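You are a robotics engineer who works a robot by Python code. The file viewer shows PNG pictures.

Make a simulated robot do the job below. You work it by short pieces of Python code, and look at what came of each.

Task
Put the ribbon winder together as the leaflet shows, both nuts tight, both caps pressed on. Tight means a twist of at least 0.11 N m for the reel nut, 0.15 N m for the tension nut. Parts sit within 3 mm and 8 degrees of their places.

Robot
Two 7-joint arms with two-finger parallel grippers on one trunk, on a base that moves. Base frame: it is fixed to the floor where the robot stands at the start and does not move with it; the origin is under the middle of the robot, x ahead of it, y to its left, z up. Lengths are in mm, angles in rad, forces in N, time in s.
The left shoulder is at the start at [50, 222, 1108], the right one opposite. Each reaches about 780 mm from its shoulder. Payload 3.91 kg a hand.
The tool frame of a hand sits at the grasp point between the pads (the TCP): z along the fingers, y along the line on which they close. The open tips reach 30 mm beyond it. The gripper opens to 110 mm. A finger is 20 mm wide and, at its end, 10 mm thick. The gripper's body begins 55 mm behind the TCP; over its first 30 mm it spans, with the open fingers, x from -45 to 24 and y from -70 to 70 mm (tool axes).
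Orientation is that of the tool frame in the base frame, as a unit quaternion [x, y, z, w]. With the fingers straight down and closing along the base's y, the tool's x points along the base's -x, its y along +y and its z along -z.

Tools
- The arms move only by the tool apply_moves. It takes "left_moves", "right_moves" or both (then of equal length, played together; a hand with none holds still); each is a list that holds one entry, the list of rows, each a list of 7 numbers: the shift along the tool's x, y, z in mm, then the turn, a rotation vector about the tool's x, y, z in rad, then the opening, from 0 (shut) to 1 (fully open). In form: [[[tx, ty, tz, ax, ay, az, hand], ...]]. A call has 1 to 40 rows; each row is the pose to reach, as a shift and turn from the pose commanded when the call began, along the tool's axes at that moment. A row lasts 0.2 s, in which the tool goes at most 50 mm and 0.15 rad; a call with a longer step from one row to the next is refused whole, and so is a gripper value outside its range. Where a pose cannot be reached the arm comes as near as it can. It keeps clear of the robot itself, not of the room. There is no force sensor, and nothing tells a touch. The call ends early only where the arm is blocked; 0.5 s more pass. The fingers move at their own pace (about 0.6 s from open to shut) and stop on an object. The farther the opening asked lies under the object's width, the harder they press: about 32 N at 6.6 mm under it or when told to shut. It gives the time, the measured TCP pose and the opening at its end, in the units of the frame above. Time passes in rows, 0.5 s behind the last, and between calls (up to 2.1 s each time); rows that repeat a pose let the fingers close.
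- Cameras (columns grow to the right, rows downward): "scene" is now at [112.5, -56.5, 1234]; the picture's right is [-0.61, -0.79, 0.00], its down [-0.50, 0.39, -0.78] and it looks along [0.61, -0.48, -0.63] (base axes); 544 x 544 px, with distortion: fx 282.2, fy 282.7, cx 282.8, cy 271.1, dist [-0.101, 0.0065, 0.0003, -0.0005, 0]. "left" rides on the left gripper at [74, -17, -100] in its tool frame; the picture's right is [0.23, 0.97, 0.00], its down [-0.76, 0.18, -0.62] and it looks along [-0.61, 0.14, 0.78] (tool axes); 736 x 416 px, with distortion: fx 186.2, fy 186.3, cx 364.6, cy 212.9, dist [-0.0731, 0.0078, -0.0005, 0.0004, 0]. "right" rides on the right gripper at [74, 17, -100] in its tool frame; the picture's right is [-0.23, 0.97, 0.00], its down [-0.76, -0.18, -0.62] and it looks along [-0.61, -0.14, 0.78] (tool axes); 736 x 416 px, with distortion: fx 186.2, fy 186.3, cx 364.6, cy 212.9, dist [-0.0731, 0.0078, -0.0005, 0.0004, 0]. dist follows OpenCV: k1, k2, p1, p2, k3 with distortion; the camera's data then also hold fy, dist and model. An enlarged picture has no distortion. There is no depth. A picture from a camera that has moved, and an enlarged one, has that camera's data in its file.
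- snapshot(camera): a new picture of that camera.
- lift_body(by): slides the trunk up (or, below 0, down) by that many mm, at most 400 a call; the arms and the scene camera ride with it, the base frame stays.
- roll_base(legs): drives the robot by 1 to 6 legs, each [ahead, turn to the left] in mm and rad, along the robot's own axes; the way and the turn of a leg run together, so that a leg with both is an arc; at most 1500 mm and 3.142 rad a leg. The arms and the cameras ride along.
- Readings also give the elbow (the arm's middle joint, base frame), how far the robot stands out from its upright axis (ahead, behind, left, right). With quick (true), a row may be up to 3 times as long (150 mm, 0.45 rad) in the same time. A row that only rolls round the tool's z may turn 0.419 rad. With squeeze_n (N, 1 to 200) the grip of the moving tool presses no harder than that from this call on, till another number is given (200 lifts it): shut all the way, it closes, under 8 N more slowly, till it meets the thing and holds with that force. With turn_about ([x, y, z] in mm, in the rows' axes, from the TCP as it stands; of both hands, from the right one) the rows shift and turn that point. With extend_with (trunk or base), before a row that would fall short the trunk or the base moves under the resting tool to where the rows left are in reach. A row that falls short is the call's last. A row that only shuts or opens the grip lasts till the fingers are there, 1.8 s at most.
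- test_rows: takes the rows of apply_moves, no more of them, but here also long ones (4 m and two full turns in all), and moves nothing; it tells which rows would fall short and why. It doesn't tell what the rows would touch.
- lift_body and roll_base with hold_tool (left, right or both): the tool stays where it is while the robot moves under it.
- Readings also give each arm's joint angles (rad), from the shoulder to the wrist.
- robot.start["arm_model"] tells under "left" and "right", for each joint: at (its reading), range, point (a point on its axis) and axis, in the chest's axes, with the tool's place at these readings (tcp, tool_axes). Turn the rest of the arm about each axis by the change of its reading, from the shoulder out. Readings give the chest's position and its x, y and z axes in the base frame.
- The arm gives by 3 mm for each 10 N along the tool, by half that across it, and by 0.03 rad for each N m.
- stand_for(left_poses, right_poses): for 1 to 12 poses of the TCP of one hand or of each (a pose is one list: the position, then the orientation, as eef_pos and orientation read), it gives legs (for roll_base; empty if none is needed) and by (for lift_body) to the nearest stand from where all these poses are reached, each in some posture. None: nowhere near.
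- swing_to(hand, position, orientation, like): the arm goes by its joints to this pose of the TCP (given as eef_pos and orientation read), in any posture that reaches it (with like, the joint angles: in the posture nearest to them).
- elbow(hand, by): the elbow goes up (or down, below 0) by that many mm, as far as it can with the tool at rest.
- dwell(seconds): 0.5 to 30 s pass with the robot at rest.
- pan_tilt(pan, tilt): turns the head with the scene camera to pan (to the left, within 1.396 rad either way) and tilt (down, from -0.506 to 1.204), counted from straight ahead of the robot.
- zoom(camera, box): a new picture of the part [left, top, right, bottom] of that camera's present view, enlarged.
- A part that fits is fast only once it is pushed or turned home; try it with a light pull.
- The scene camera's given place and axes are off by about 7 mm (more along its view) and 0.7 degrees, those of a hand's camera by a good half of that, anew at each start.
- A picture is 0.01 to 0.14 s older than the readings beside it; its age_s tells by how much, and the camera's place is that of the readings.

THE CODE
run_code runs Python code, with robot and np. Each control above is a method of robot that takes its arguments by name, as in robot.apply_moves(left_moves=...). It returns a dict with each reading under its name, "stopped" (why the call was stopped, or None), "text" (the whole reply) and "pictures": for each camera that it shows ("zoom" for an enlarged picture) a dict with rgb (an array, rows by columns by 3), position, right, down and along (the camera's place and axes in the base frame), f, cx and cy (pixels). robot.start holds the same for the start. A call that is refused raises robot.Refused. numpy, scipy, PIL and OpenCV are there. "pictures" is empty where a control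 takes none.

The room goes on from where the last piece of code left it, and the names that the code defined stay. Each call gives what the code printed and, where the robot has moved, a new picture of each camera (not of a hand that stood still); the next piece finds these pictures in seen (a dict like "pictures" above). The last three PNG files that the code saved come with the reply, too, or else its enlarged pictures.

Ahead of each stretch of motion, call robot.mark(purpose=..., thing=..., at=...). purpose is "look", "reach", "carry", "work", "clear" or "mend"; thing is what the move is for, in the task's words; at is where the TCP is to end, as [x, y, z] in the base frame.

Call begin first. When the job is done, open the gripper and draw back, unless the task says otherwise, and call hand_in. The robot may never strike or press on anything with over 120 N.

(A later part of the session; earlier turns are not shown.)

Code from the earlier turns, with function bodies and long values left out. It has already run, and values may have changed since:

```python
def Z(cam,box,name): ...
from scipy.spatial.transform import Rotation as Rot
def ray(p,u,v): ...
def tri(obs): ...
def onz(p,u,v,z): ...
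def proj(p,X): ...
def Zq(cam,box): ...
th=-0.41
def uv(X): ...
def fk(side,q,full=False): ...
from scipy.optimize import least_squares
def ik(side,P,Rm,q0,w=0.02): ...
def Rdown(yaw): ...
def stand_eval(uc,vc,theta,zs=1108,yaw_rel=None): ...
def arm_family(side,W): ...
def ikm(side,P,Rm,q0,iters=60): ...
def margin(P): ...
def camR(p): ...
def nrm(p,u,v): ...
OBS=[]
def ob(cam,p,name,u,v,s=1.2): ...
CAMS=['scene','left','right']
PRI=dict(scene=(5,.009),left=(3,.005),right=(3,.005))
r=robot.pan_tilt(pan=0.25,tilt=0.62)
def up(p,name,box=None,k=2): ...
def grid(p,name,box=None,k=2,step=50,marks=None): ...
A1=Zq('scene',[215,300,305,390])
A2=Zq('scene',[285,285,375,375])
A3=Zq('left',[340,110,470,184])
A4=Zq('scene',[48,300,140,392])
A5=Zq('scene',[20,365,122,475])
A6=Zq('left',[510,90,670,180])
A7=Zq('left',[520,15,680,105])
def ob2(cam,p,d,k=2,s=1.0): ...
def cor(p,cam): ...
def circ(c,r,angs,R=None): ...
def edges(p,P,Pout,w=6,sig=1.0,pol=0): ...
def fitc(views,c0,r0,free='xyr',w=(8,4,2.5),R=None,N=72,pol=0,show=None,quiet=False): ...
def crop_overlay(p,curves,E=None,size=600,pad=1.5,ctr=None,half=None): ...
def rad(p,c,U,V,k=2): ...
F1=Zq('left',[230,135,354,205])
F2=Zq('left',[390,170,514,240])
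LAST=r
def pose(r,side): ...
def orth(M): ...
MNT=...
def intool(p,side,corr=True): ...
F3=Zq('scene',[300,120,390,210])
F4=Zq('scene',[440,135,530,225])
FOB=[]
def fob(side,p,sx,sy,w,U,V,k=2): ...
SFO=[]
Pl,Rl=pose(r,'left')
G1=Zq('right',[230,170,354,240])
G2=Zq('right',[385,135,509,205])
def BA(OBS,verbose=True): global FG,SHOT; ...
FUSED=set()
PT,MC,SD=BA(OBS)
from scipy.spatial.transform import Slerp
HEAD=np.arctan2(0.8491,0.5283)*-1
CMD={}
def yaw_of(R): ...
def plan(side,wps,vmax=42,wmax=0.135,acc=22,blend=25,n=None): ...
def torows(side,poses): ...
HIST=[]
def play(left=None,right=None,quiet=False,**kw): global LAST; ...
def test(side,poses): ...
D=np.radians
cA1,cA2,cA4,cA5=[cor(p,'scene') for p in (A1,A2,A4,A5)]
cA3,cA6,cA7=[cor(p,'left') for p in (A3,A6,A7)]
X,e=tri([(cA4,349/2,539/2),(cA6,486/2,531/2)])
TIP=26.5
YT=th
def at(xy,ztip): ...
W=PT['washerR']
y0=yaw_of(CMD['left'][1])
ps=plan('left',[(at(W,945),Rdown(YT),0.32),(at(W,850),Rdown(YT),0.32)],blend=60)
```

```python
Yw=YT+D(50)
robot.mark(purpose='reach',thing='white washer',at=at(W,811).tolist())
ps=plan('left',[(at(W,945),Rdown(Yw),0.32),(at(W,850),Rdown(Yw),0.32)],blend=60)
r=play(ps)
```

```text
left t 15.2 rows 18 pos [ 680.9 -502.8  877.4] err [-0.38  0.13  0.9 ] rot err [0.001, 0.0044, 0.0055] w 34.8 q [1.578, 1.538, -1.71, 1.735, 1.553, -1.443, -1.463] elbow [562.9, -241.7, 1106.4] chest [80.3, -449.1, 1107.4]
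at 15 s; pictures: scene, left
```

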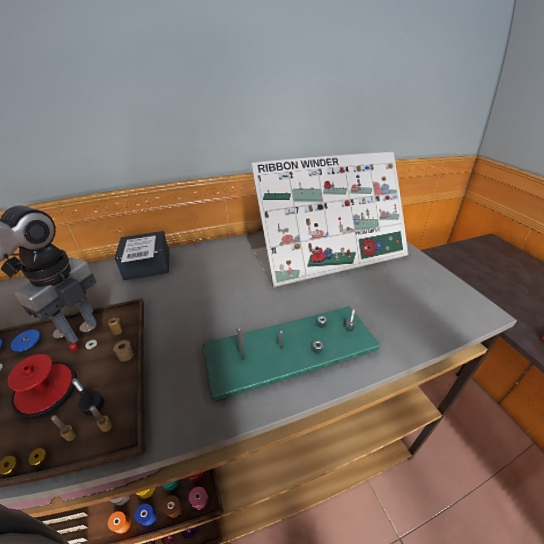

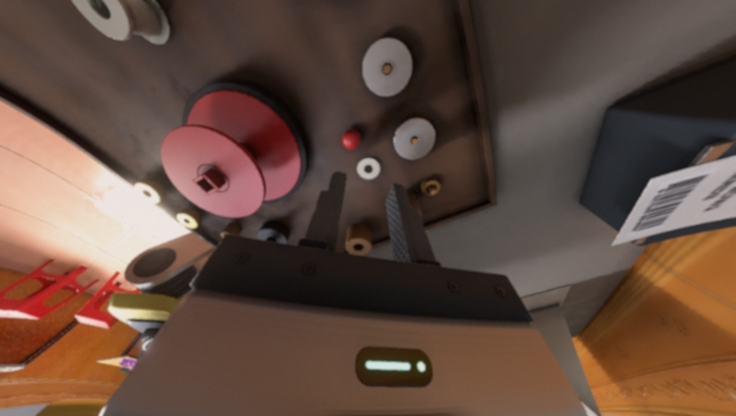

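```python
CH=[np.array([80.4,-449.1,1107.4]),Rot.from_euler('z',HEAD).as_matrix()]
def ests(side,r=None,p=None):
    r=r or LAST
    P,R=pose(r,side);out=[(P,R)]
    if p is not None:
        t,Rm=MNT[side];Rt=camR(p)@Rm.T;out.append((p['position']-R@t,Rt))
    pf,Rf=fk(side,r[side+'_joint angles']);out.append((CH[0]+CH[1]@pf,CH[1]@Rf))
    return out
for P,R in ests('left',LAST,seen['left']): print(P,Rot.from_matrix(R@CMD['left'][1].T).as_rotvec().round(4).tolist())
B1=Zq('left',[310,130,450,209]);B2=Zq('left',[320,35,470,160]);B3=Zq('scene',[48,295,140,387]);B4=Zq('left',[130,130,300,240])
up(B1,'a2.png');up(B3,'b2.png');up(B4,'c2.png')
```

```text
[ 680.9 -502.8  877.4] [0.001, 0.0044, 0.0055]
[ 679.93 -502.63  877.4 ] [0.0036, 0.0034, 0.0038]
[ 681.12 -502.51  876.99] [0.0012, 0.0043, 0.0037]
at 15 s; pictures: a2.png, b2.png, c2.png
```

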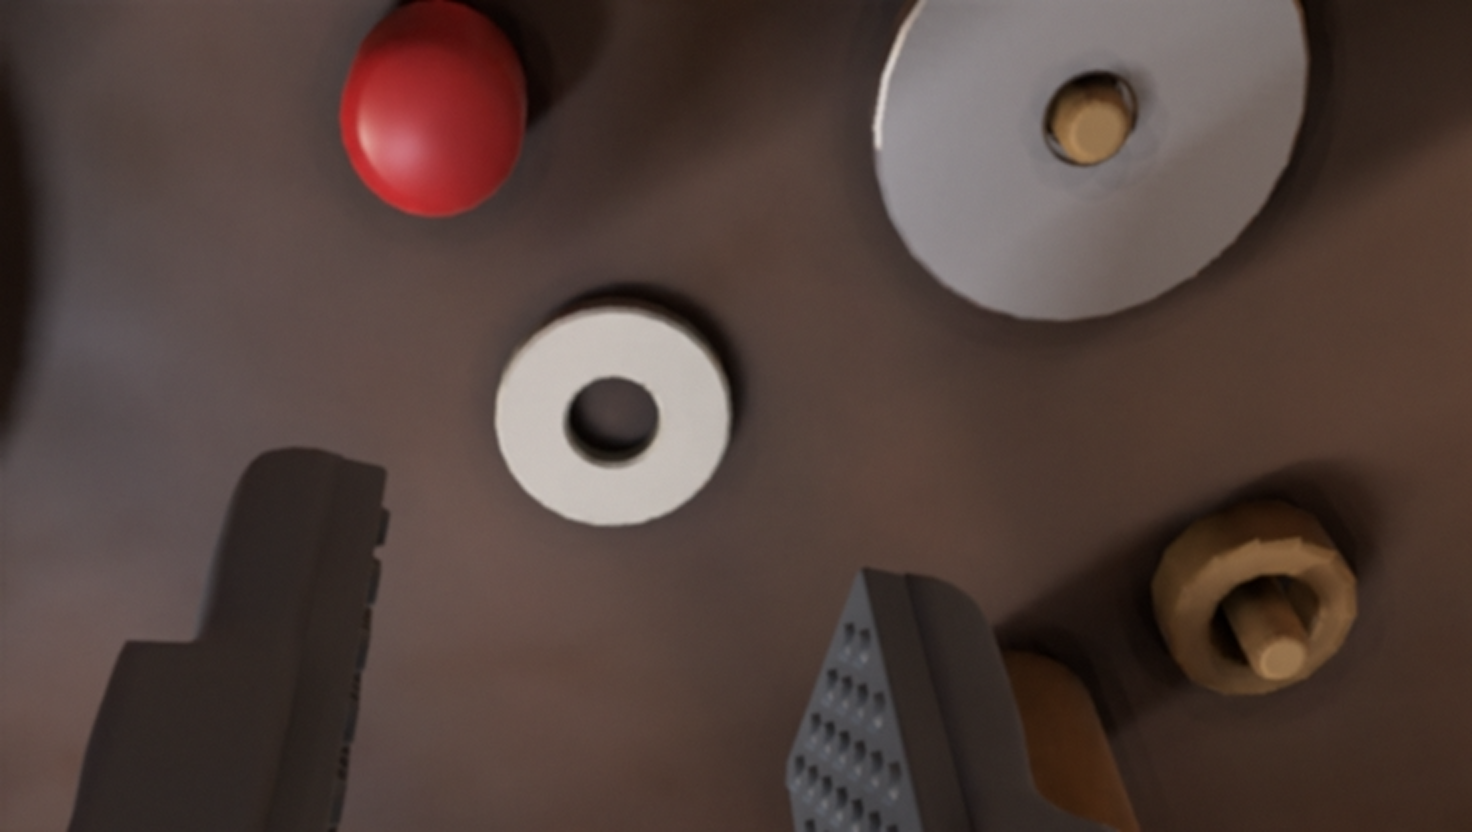

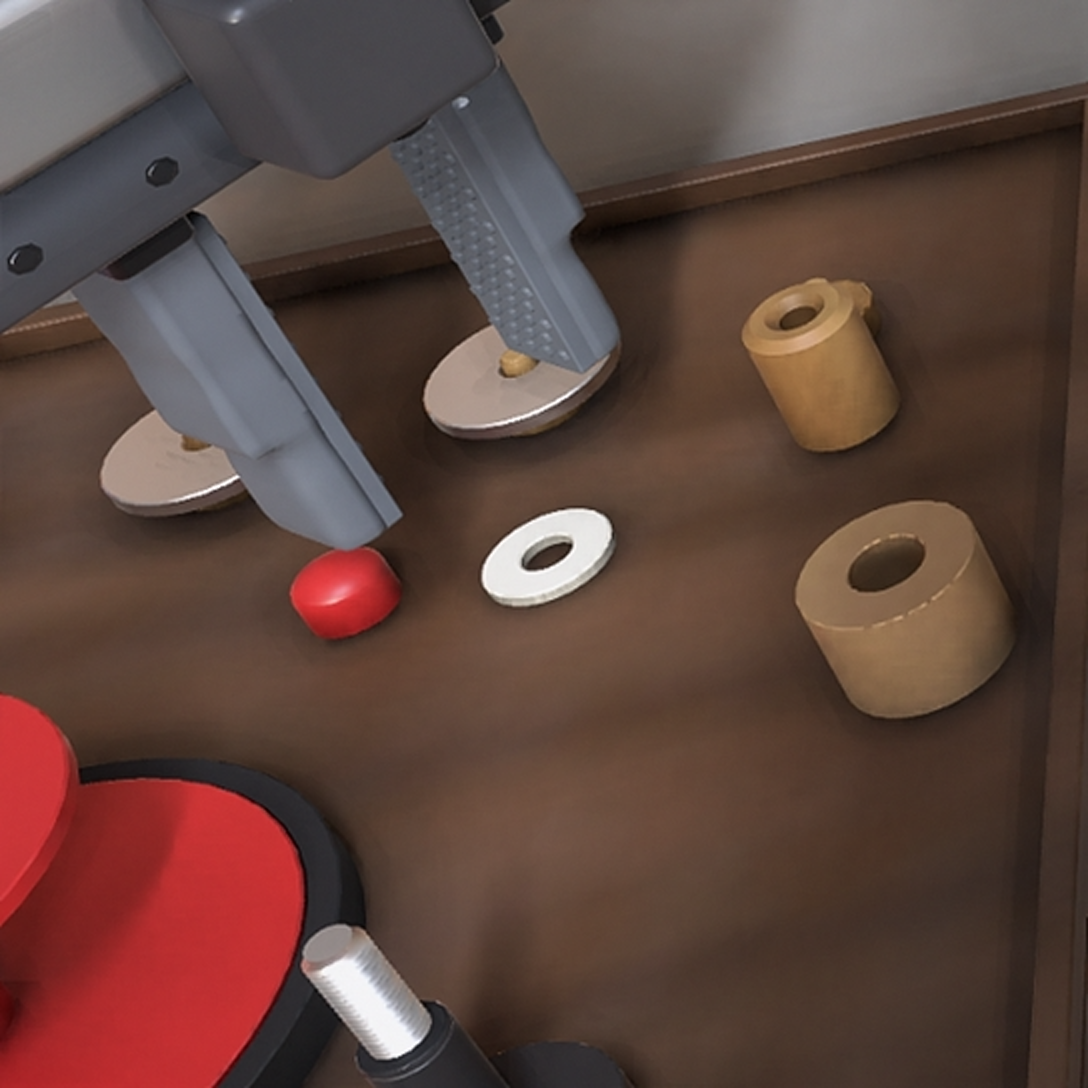

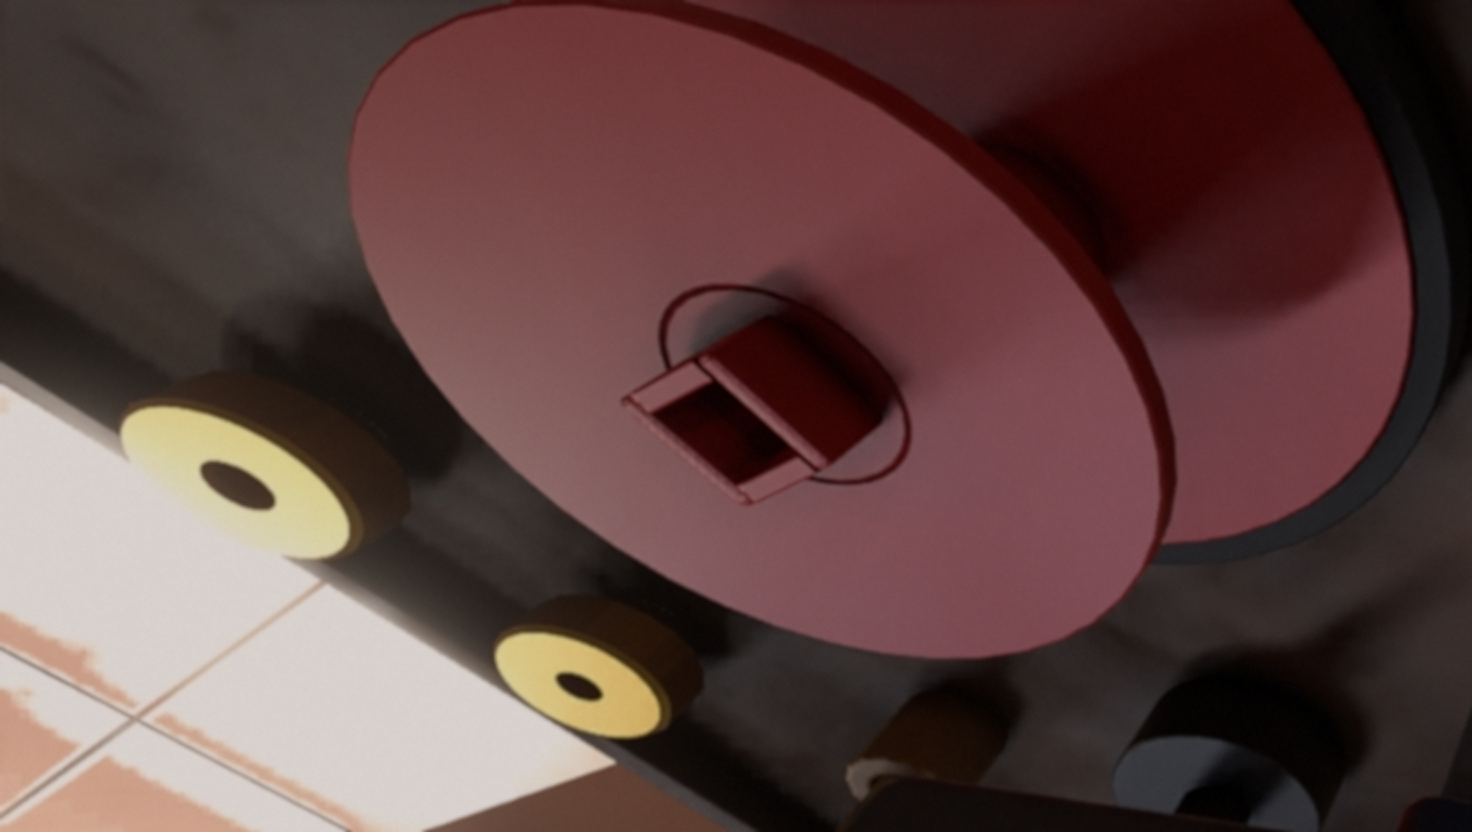

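```python
def fused(side,p=None,r=None):
    e=ests(side,r,p);w=np.array([.4,.15,.45] if p is not None else [.45,.55])
    P=sum(wi*x[0] for wi,x in zip(w,e));R=Rot.from_matrix(np.array([x[1] for x in e])).mean().as_matrix()
    return P,R
def fz(p,side):
    "picture with the fused tool pose and nominal mount"
    P,R=fused(side,p);t,Rm=MNT[side];q=dict(p);q['position']=P+R@t;q['right'],q['down'],q['along']=(R@Rm).T
    FUSED.add((side,)+tuple(q['position'].round(1)));q['tool']=(P,R);return q
SPOS=[A1]
B1f,B2f,B4f=[fz(p,'left') for p in (B1,B2,B4)]
print(B3['position'],A4['position'])
ob2('left',B1f,dict(washerR=(612,421),steelR=(1094,133)))
ob2('left',B4f,dict(nutA=(237,485),nutB=(578,686),drum=(723,431)))
fob('left',B1,1,-1,34.8,386,468);fob('left',B1,1,1,34.8,865,568);fob('left',B1,-1,1,34.8,787,778)
Pl,Rl=fused('left',B1)
for sx,sy,U,V in [(-1,1,584,372),(-1,-1,402,516)]:
    SFO.append((np.array(B3['position']),camR(B3),Pl,Rl,sx,sy,34.8,nrm(B3,U/2,V/2)))
PT,MC,SD=BA(OBS)
for k in ['ax1','ax1f','ax2','washerR','washerL','stud','drum']: print(k,PT[k],SD[k])
cB1,cB3=cor(B1f,'left'),cor(B3,'scene')
c,_=fitc([(cB1,[(100,260)]),(cB3,[(100,260)])],PT['washerR'],11,'xyzr',show='a2.png')
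c2,_=fitc([(cB1,[(-80,80)]),(cB3,[(-80,80)])],PT['washerR'],4.3,'xyzr',w=(5,3))
c3,_=fitc([(cB1,[(100,260)])],PT['washerR'],11,'xyz')
c4,_=fitc([(cB3,[(-60,60)])],c-[0,0,2.5],11,'z',w=(3,2),show='b2.png')
```

```text
[ 168.8 -548.5 1239.8] [ 168.8 -548.6 1239.8]
rms 0.54 [(68, 'scene', 'ax1f', array([ 0.1, -3.1])), (95, 'scene', 'drum', array([-3.,  0.]))] finger [ 9.66  1.05 26.75] fres 5.0 shot rms [0.74 0.37 0.28 0.27 0.23 0.14]
scene [-3.56  4.95 -5.06] [ 0.25 -0.4  -0.43] sd [0.81 1.44 1.1 ] [0.09 0.08 0.06]
left [-1.54 -0.92 -2.55] [-0.17 -0.25  0.01] sd [0.19 0.94 1.2 ] [0.09 0.06 0.05]
right [5.5  0.79 3.  ] [-0.25 -0.13  0.22] sd [0.25 0.95 1.19] [0.1  0.08 0.05]
ax1 [ 449.6  -710.54  895.19] [0.57 0.47 1.6 ]
ax1f [ 449.94 -710.77  818.6 ] [0.62 0.5  1.63]
ax2 [ 419.8  -777.93  861.17] [0.62 0.55 1.64]
washerR [ 681.37 -503.62  813.51] [0.41 0.4  1.6 ]
washerL [ 744.73 -329.39  813.87] [0.9  0.58 1.68]
stud [ 360.1  -911.75  869.47] [0.72 0.95 1.77]
drum [ 625.52 -406.15  875.53] [0.47 0.38 1.54]
fit [ 681.39 -503.86  813.33] r 11.01 medres 0.13 n 66
fit [ 681.42 -503.87  813.27] r 4.29 medres 0.21 n 66
fit [ 681.14 -504.13  812.73] r 11 medres 0.02 n 33
fit [ 681.39 -503.86  811.03] r 11 medres 0.29 n 25
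at 15 s; pictures: a2.png, b2.png
```

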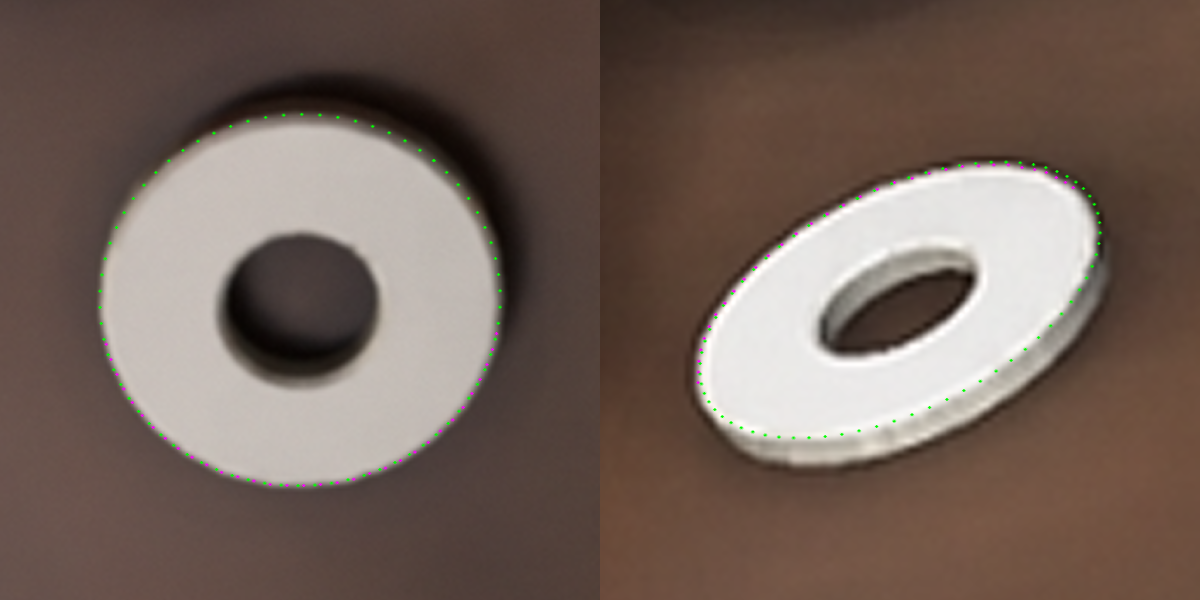

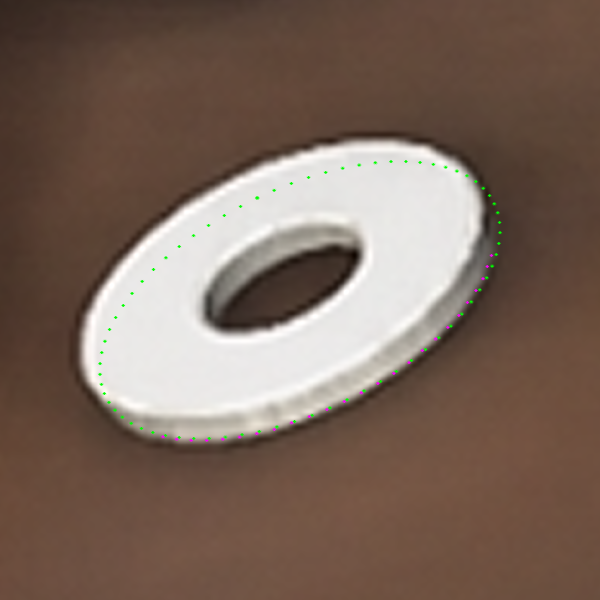

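```python
TIP=26.75;FLOOR=810.8
def err(side='left',p=None):
    P,R=fused(side,p);return P-CMD[side][0],Rot.from_matrix(R@CMD[side][1].T).as_rotvec()
def hold(side,g,n=1): return [(CMD[side][0].copy(),CMD[side][1].copy(),g)]*n
e,ew=err('left',B1)
tgt=at([681.3,-503.9],FLOOR+0.5)-e
ps=plan('left',[(tgt,CMD['left'][1],0.28)],acc=12)
r=play(ps)
print('tip z',fused('left')[0][2]-TIP)
r=play(hold('left',0.0),squeeze_n=20)
B1=Zq('left',[305,150,429,220]);B3=Zq('scene',[48,300,140,392])
up(B1,'a2.png');up(B3,'b2.png')
```

```text
left t 16.3 rows 4 pos [ 681.8 -504.1  838.6] err [0.08 0.09 1.26] rot err [-0.0044, 0.001, 0.0035] w 31.3 q [1.497, 1.511, -1.754, 1.705, 1.532, -1.318, -1.461] elbow [564.4, -248.3, 1102.3] chest [80.4, -449.1, 1107.4]
tip z 811.4577615766441
left t 17.1 rows 1 pos [ 681.8 -504.   838.7] err [0.08 0.19 1.36] rot err [-0.0044, 0.001, 0.0035] w 21.1 q [1.497, 1.511, -1.754, 1.707, 1.532, -1.316, -1.461] elbow [564.3, -249.2, 1101.5] chest [80.3, -449.1, 1107.4]
at 17 s; pictures: scene, left, a2.png, b2.png
```

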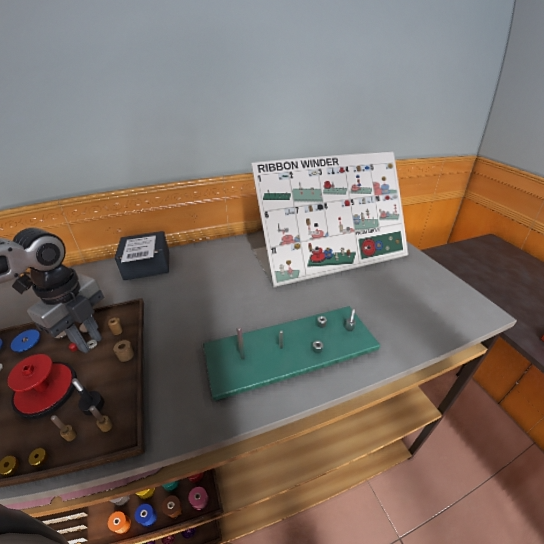

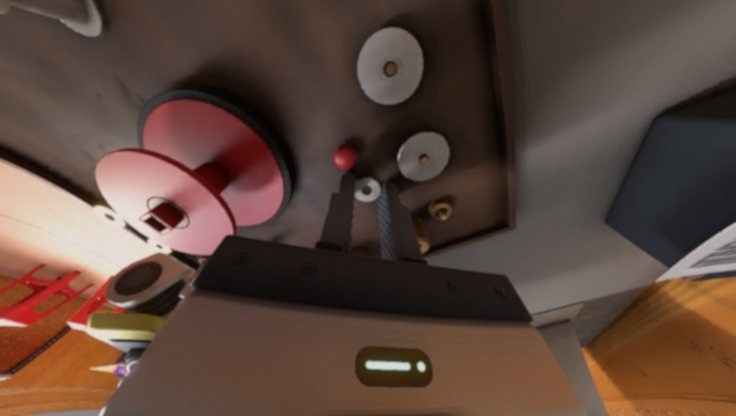

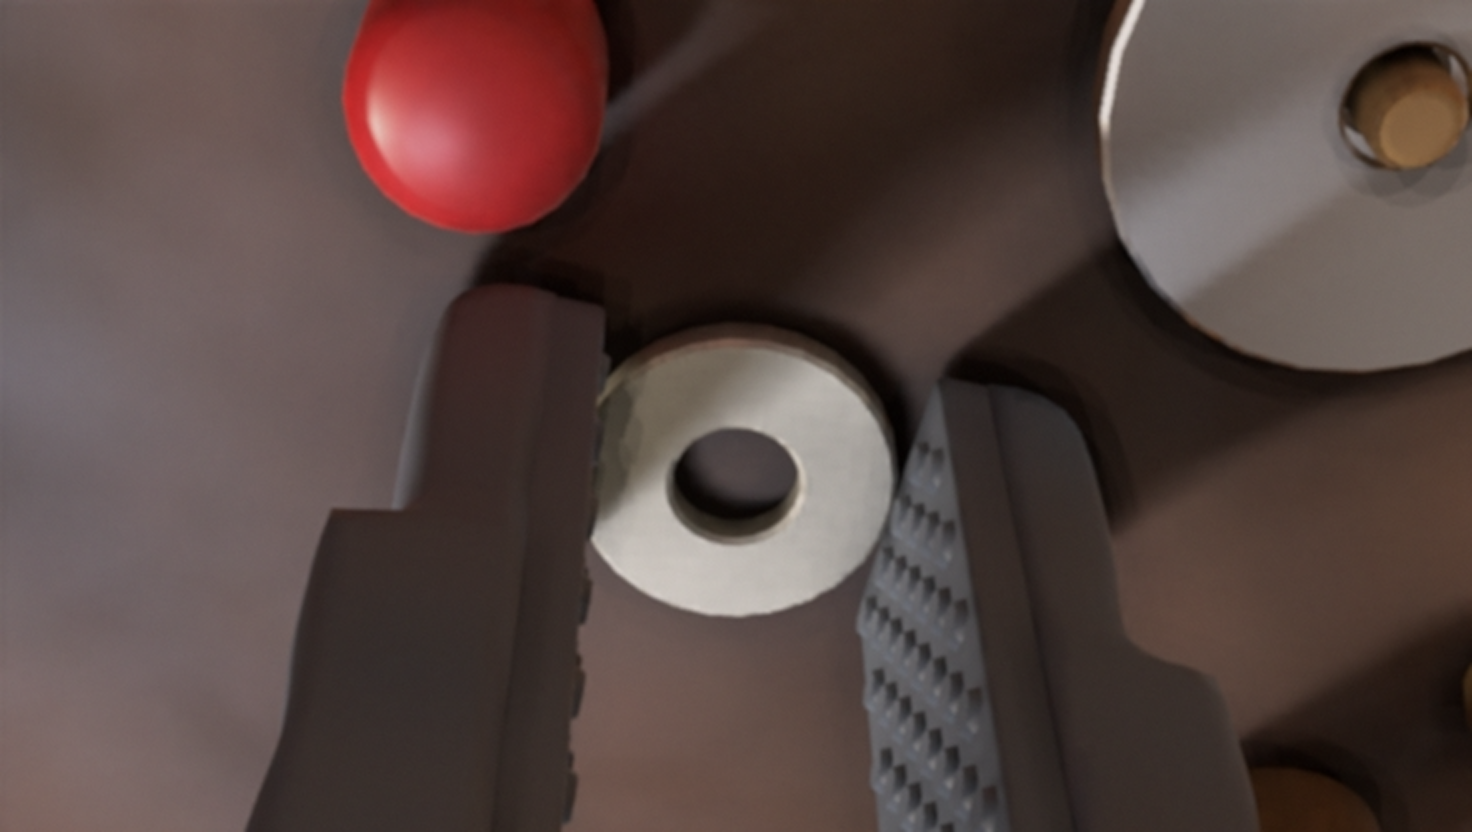

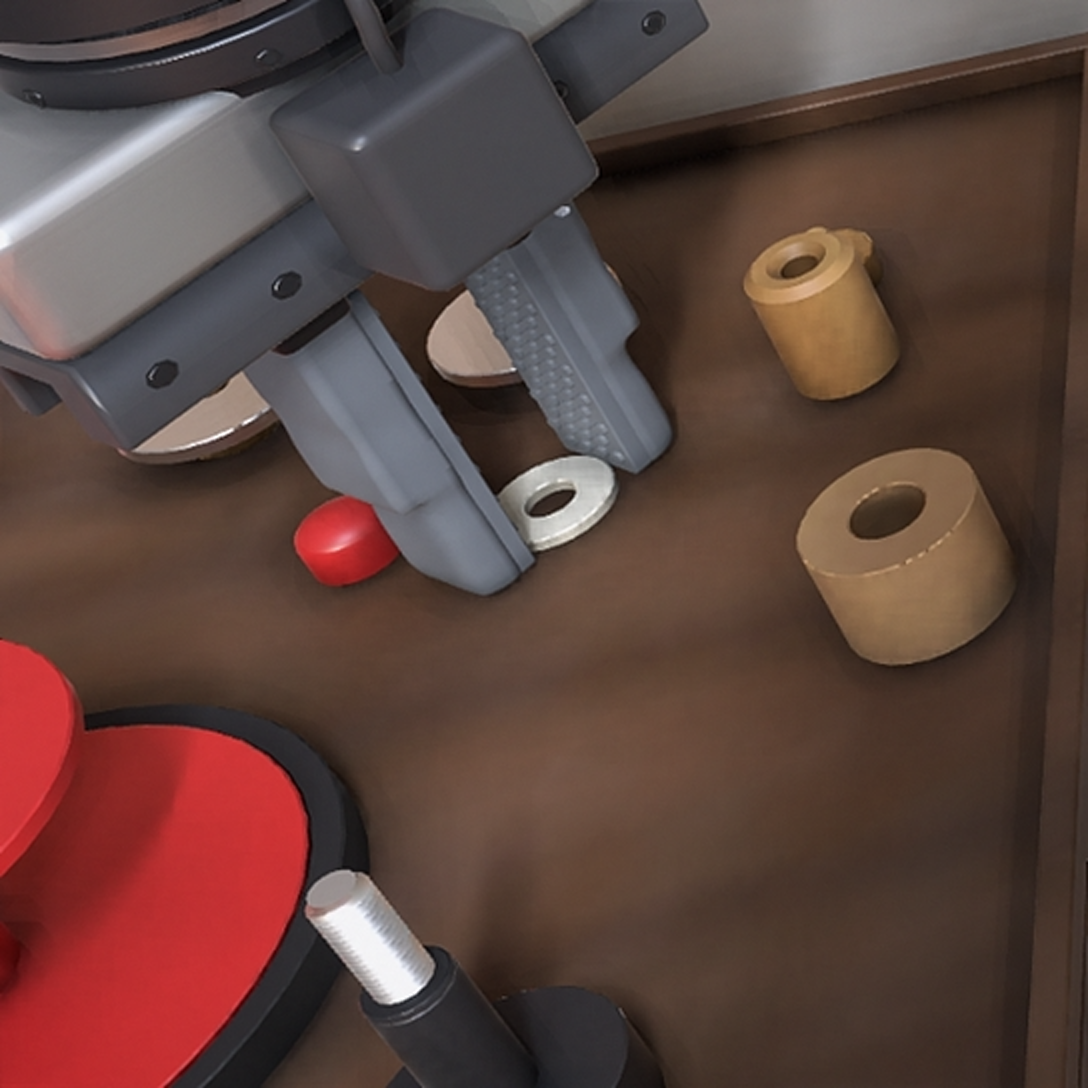

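```python
Yb=D(-33)
robot.mark(purpose='carry',thing='white washer onto the long axle',at=at(PT['ax1'],823).tolist())
P=CMD['left'][0]
ps=plan('left',[(at(P,900),CMD['left'][1],0),(at(PT['ax1'],927),Rdown(Yb),0)],blend=40)
r=play(ps)
C1=Zq('left',[305,140,429,210]);C2=Zq('scene',[195,270,285,360]);
up(C1,'a2.png');up(C2,'b2.png')
```

```text
left t 19.9 rows 12 pos [ 448.7 -713.3  952.9] err [-0.9  -2.76 -0.85] rot err [0.0006, 0.0019, 0.0001] w 21.1 q [1.73, 0.801, -1.642, 1.899, 1.691, -1.576, -1.609] elbow [581.6, -453.9, 1140.0] chest [78.3, -448.8, 1104.2]
at 20 s; pictures: scene, left, a2.png, b2.png
```

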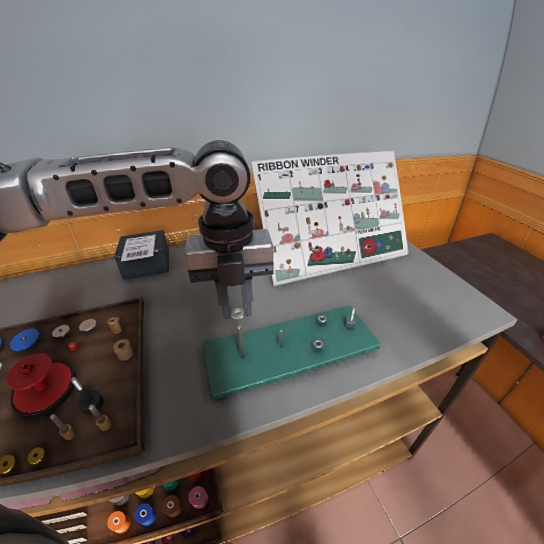

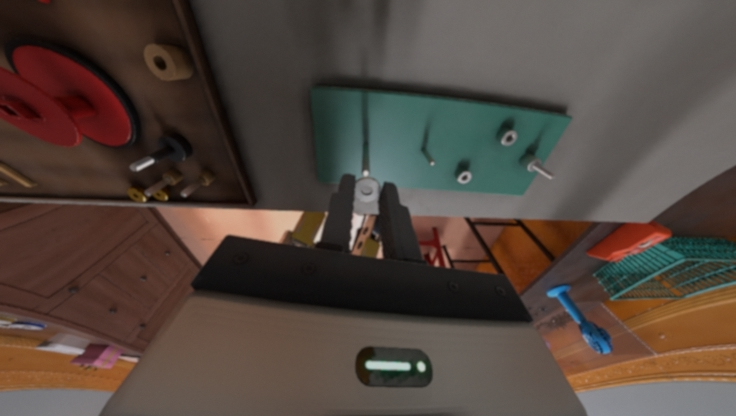

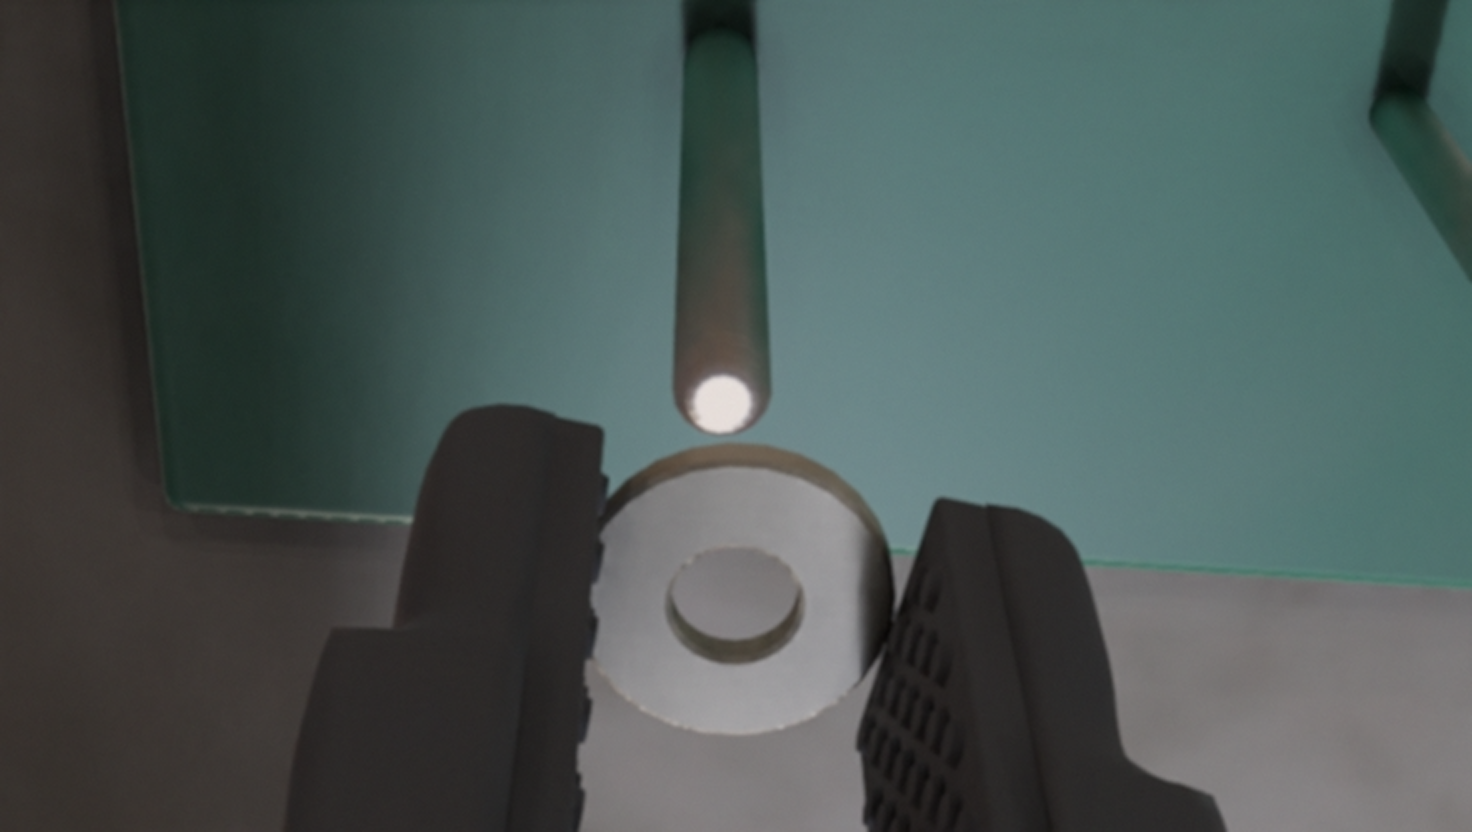

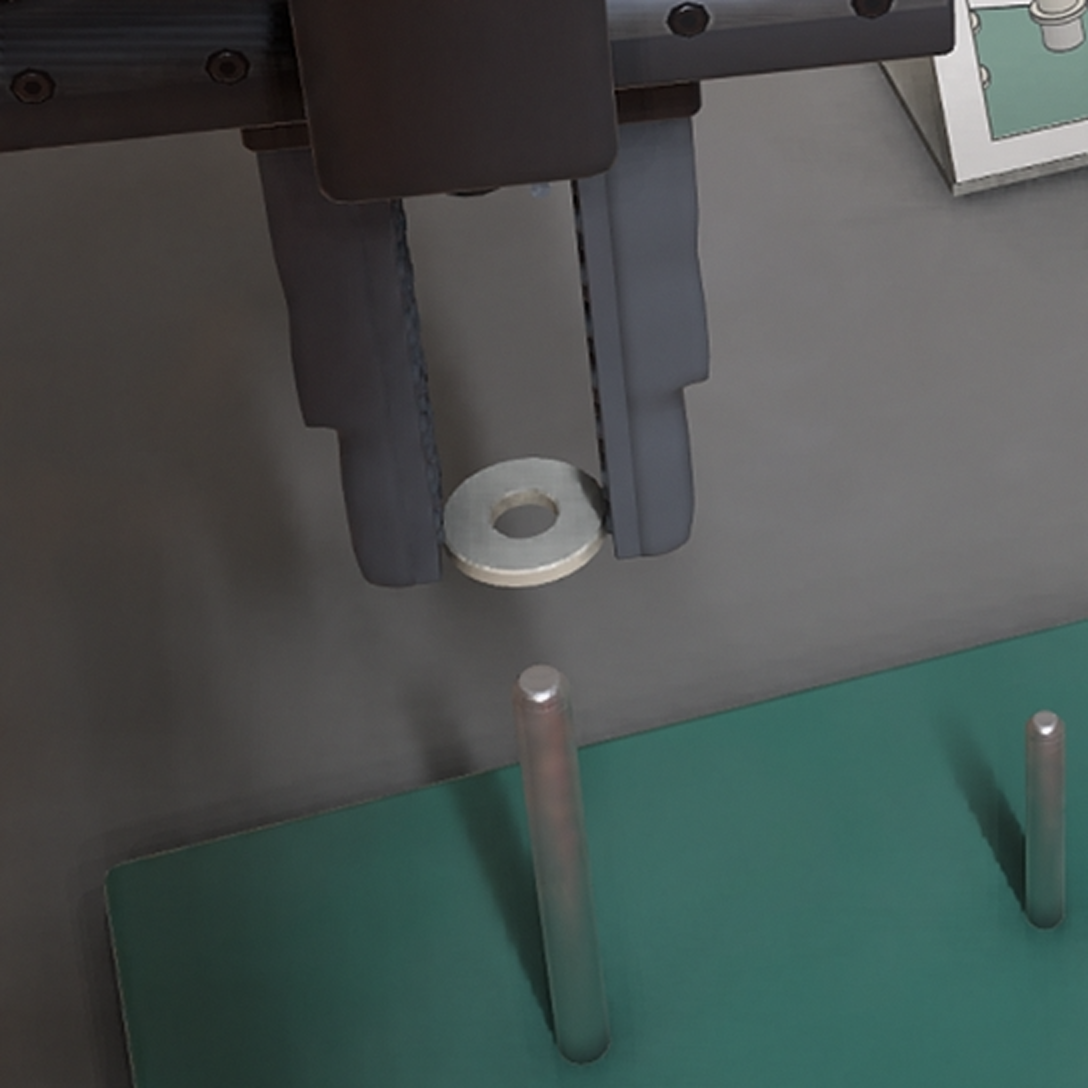

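```python
print(LAST['text'])
def ests(side,r=None,p=None):
    r=r or LAST
    P,R=pose(r,side);out=[(P,R)]
    if p is not None:
        t,Rm=MNT[side];Rt=camR(p)@Rm.T;out.append((p['position']-R@t,Rt))
    pf,Rf=fk(side,r[side+'_joint angles']);Rc=orth(np.array(r['chest axes']).T);out.append((np.array(r['chest position'])+Rc@pf,Rc@Rf))
    return out
def fused(side,p=None,r=None):
    e=ests(side,r,p);w=np.array([.45,.2,.35] if p is not None else [.55,.45])
    P=sum(wi*x[0] for wi,x in zip(w,e));R=Rot.from_matrix(np.array([x[1] for x in e])).mean().as_matrix()
    return P,R
for P,R in ests('left',LAST,C1): print(P,Rot.from_matrix(R@CMD['left'][1].T).as_rotvec().round(4).tolist())
print(C2['position'])
C3=Zq('left',[410,110,560,195]);C4=Zq('scene',[285,285,375,375])
up(C3,'a2.png');up(C4,'b2.png')
C1f=fz(C1,'left');cC1,cC2=cor(C1f,'left'),cor(C2,'scene')
Xa,e=tri([(cC1,722/2,404/2),(cC2,540/2,680/2)]);print('axle',Xa,e)
Xw,e=tri([(cC1,735/2,604/2),(cC2,524/2,513/2)]);print('washer',Xw,e,'diff',Xw-Xa)
P,R=C1f['tool'];print('in tool',R.T@(Xw-P),R.T@(Xa-P))
```

```text
t: 19.9
left_eef_pos: [448.7, -713.3, 952.9]
left_orientation: [0.959, -0.284, -0.001, 0.0]
left_width: 21.1
left_joint angles: [1.73, 0.801, -1.642, 1.899, 1.691, -1.576, -1.609]
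left_elbow: [581.6, -453.9, 1140.0]
right_eef_pos: [-22.8, -839.4, 1158.7]
right_orientation: [0.486, 0.874, 0.0, 0.0]
right_width: 110.1
right_joint angles: [0.042, 2.135, 0.593, 2.039, -0.764, 1.782, -2.416]
right_elbow: [-285.5, -745.5, 1273.5]
left joints allow a turn about the tool's z of: [1.396, -4.538]
trunk travel left (down, up): [-350.0, 132.0]
robot x, y, heading: [83.2, -445.5, -1.01]
stands out: [503.0, 293.0, 484.0, 542.0]
chest position: [78.3, -448.8, 1104.2]
chest axes: [[0.5284, -0.849, -0.0001], [0.849, 0.5284, 0.0002], [-0.0001, -0.0002, 1.0]]
head pan, tilt: [0.248, 0.62]
[ 448.7 -713.3  952.9] [0.0006, 0.0019, 0.0001]
[ 448.82 -711.86  953.15] [0.0017, 0.0019, 0.0004]
[ 448.1  -711.39  951.79] [0.0009, 0.0012, -0.0]
[ 168.7 -548.7 1237. ]
axle [ 448.18 -710.6   896.95] [0.42, 0.42]
washer [ 448.42 -711.53  927.51] [0.46, 0.46] diff [ 0.24 -0.93 30.56]
in tool [-0.47 -0.63 25.06] [-1.11 -1.29 55.62]
at 20 s; pictures: a2.png, b2.png
```

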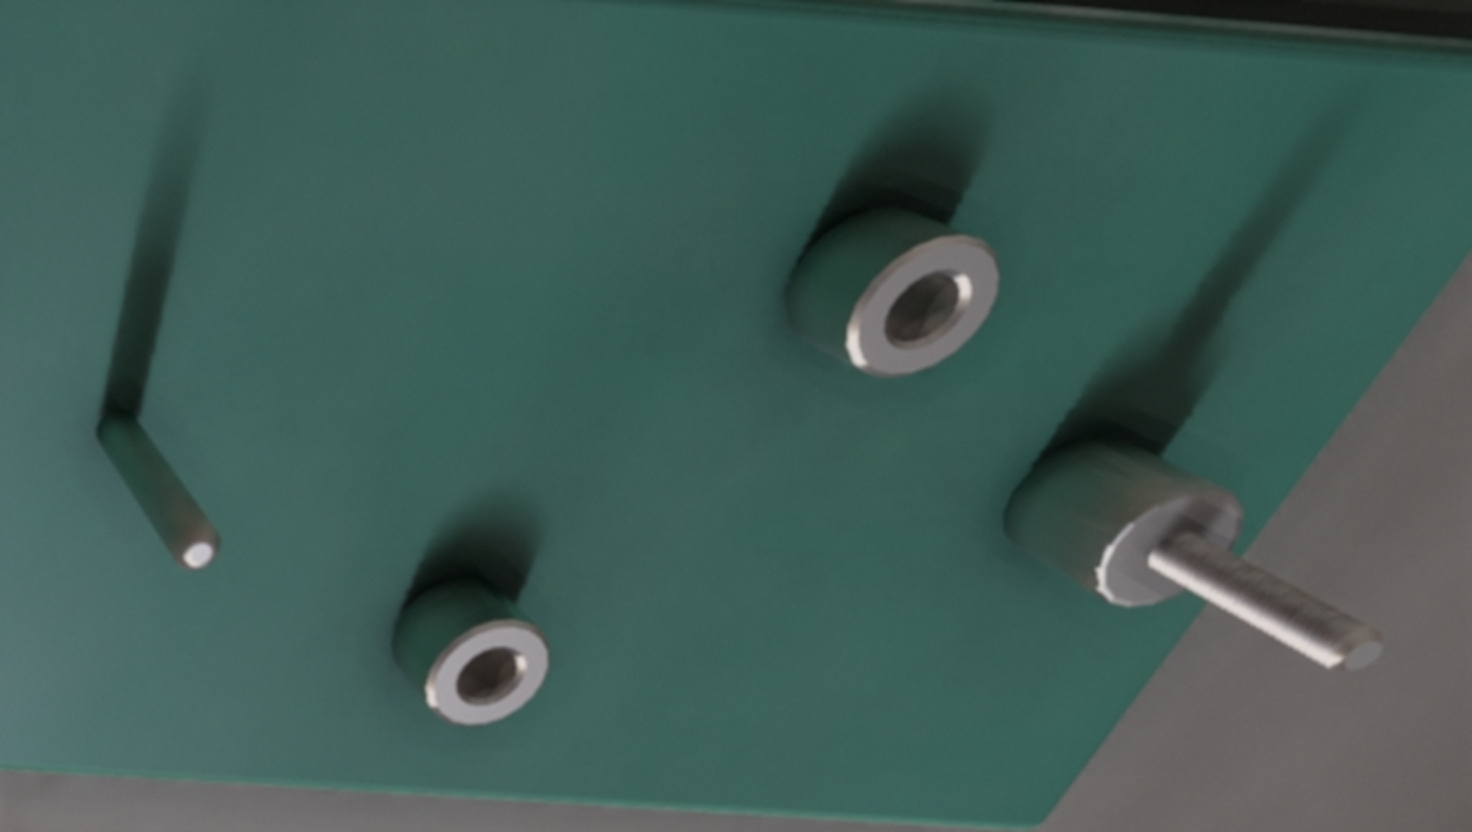

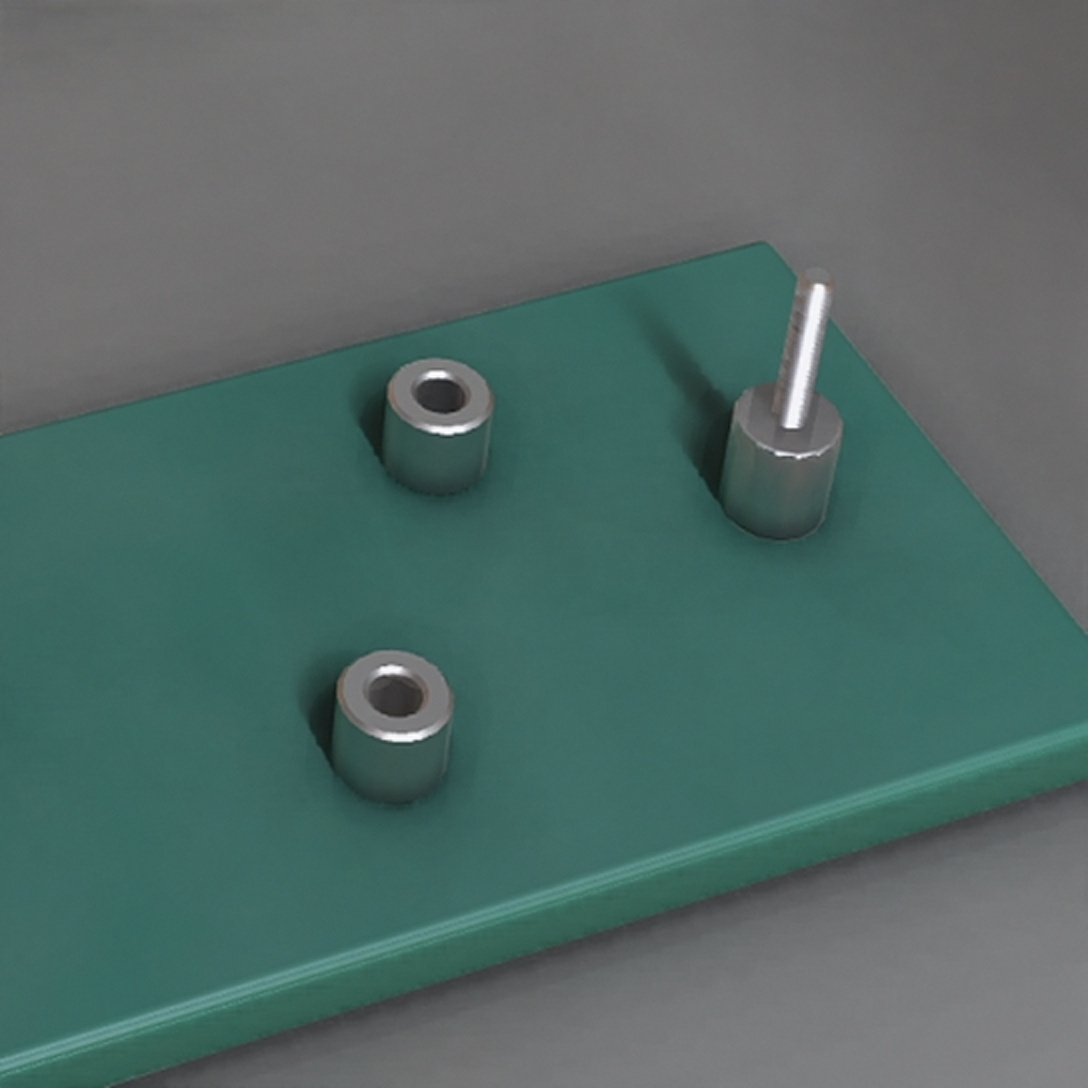

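```python
FUSED.clear()
C3f=fz(C3,'left');C1f=fz(C1,'left');FUSED.clear()
ob2('left',C1f,dict(ax1=(722,404)));ob2('left',C3f,dict(ax2=(198,554),sockF=(926,309),sockN=(490,675),stud=(1361,655),studf=(1171,546)))
ob2('scene',C2,dict(ax1=(540,680),ax2=(1044,721)));ob2('scene',C4,dict(sockF=(440,391),sockN=(395,691),stud=(817,276),studf=(789,418)))
PT,MC,SD=BA(OBS)
for k in ['ax1','ax1f','ax2','ax2f','sockN','sockF','stud','studf','washerR','washerL','drum']: print(k,PT[k],uv(PT[k]),SD[k])
def rel(d,g=None,side='left',R=None):
    return (CMD[side][0]+np.array(d,float),CMD[side][1] if R is None else R,CMD[side][2] if g is None else g)
r=play(plan('left',[rel([-0.24,0.93,-26.5])],acc=12))
C1=Zq('left',[305,150,429,220]);C2=Zq('scene',[195,280,285,370]);
up(C1,'a2.png',[200,100,540,380],4);up(C2,'b2.png',[160,140,380,360],4)
```

```text
rms 0.53 [(68, 'scene', 'ax1f', array([-0.1, -3.1])), (95, 'scene', 'drum', array([-2.8, -0. ]))] finger [ 9.67  1.07 26.79] fres 5.0 shot rms [0.8  0.54 0.32 0.21 0.24 0.14]
scene [-3.45  4.95 -5.14] [ 0.24 -0.4  -0.44] sd [0.76 1.42 1.06] [0.08 0.07 0.06]
left [-1.47 -0.95 -2.58] [-0.18 -0.27  0.01] sd [0.19 0.94 1.19] [0.08 0.06 0.05]
right [5.47 0.8  2.97] [-0.24 -0.12  0.22] sd [0.24 0.95 1.18] [0.11 0.08 0.05]
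ax1 [ 448.95 -710.41  895.81] [ 694.92 -472.57] [0.52 0.46 1.58]
ax1f [ 449.65 -710.64  818.85] [ 695.65 -472.51] [0.6  0.53 1.63]
ax2 [ 419.36 -777.6   861.56] [ 694.56 -545.99] [0.53 0.51 1.61]
ax2f [ 419.69 -777.77  818.95] [ 694.93 -546.02] [0.61 0.58 1.64]
sockN [ 369.1  -822.68  833.86] [ 666.44 -607.37] [0.53 0.56 1.63]
sockF [ 406.17 -877.31  833.91] [ 722.21 -642.7 ] [0.57 0.62 1.65]
stud [ 360.06 -911.82  869.54] [ 693.67 -692.72] [0.57 0.69 1.63]
studf [ 360.36 -912.22  837.3 ] [ 694.12 -692.97] [0.58 0.7  1.67]
washerR [ 681.1  -503.58  813.56] [ 825.38 -190.35] [0.59 0.52 1.63]
washerL [ 744.49 -329.42  813.86] [814.1   -5.36] [0.99 0.67 1.72]
drum [ 625.32 -406.17  875.53] [ 735.39 -123.25] [0.59 0.5  1.58]
left t 20.7 rows 3 pos [ 449.2 -710.8  927.5] err [-0.16 -1.19  0.25] rot err [0.0011, 0.0038, 0.004] w 21.1 q [1.667, 0.806, -1.672, 1.909, 1.625, -1.517, -1.602] elbow [580.4, -458.2, 1131.0] chest [80.6, -447.4, 1113.2]
at 21 s; pictures: scene, left, a2.png, b2.png
```

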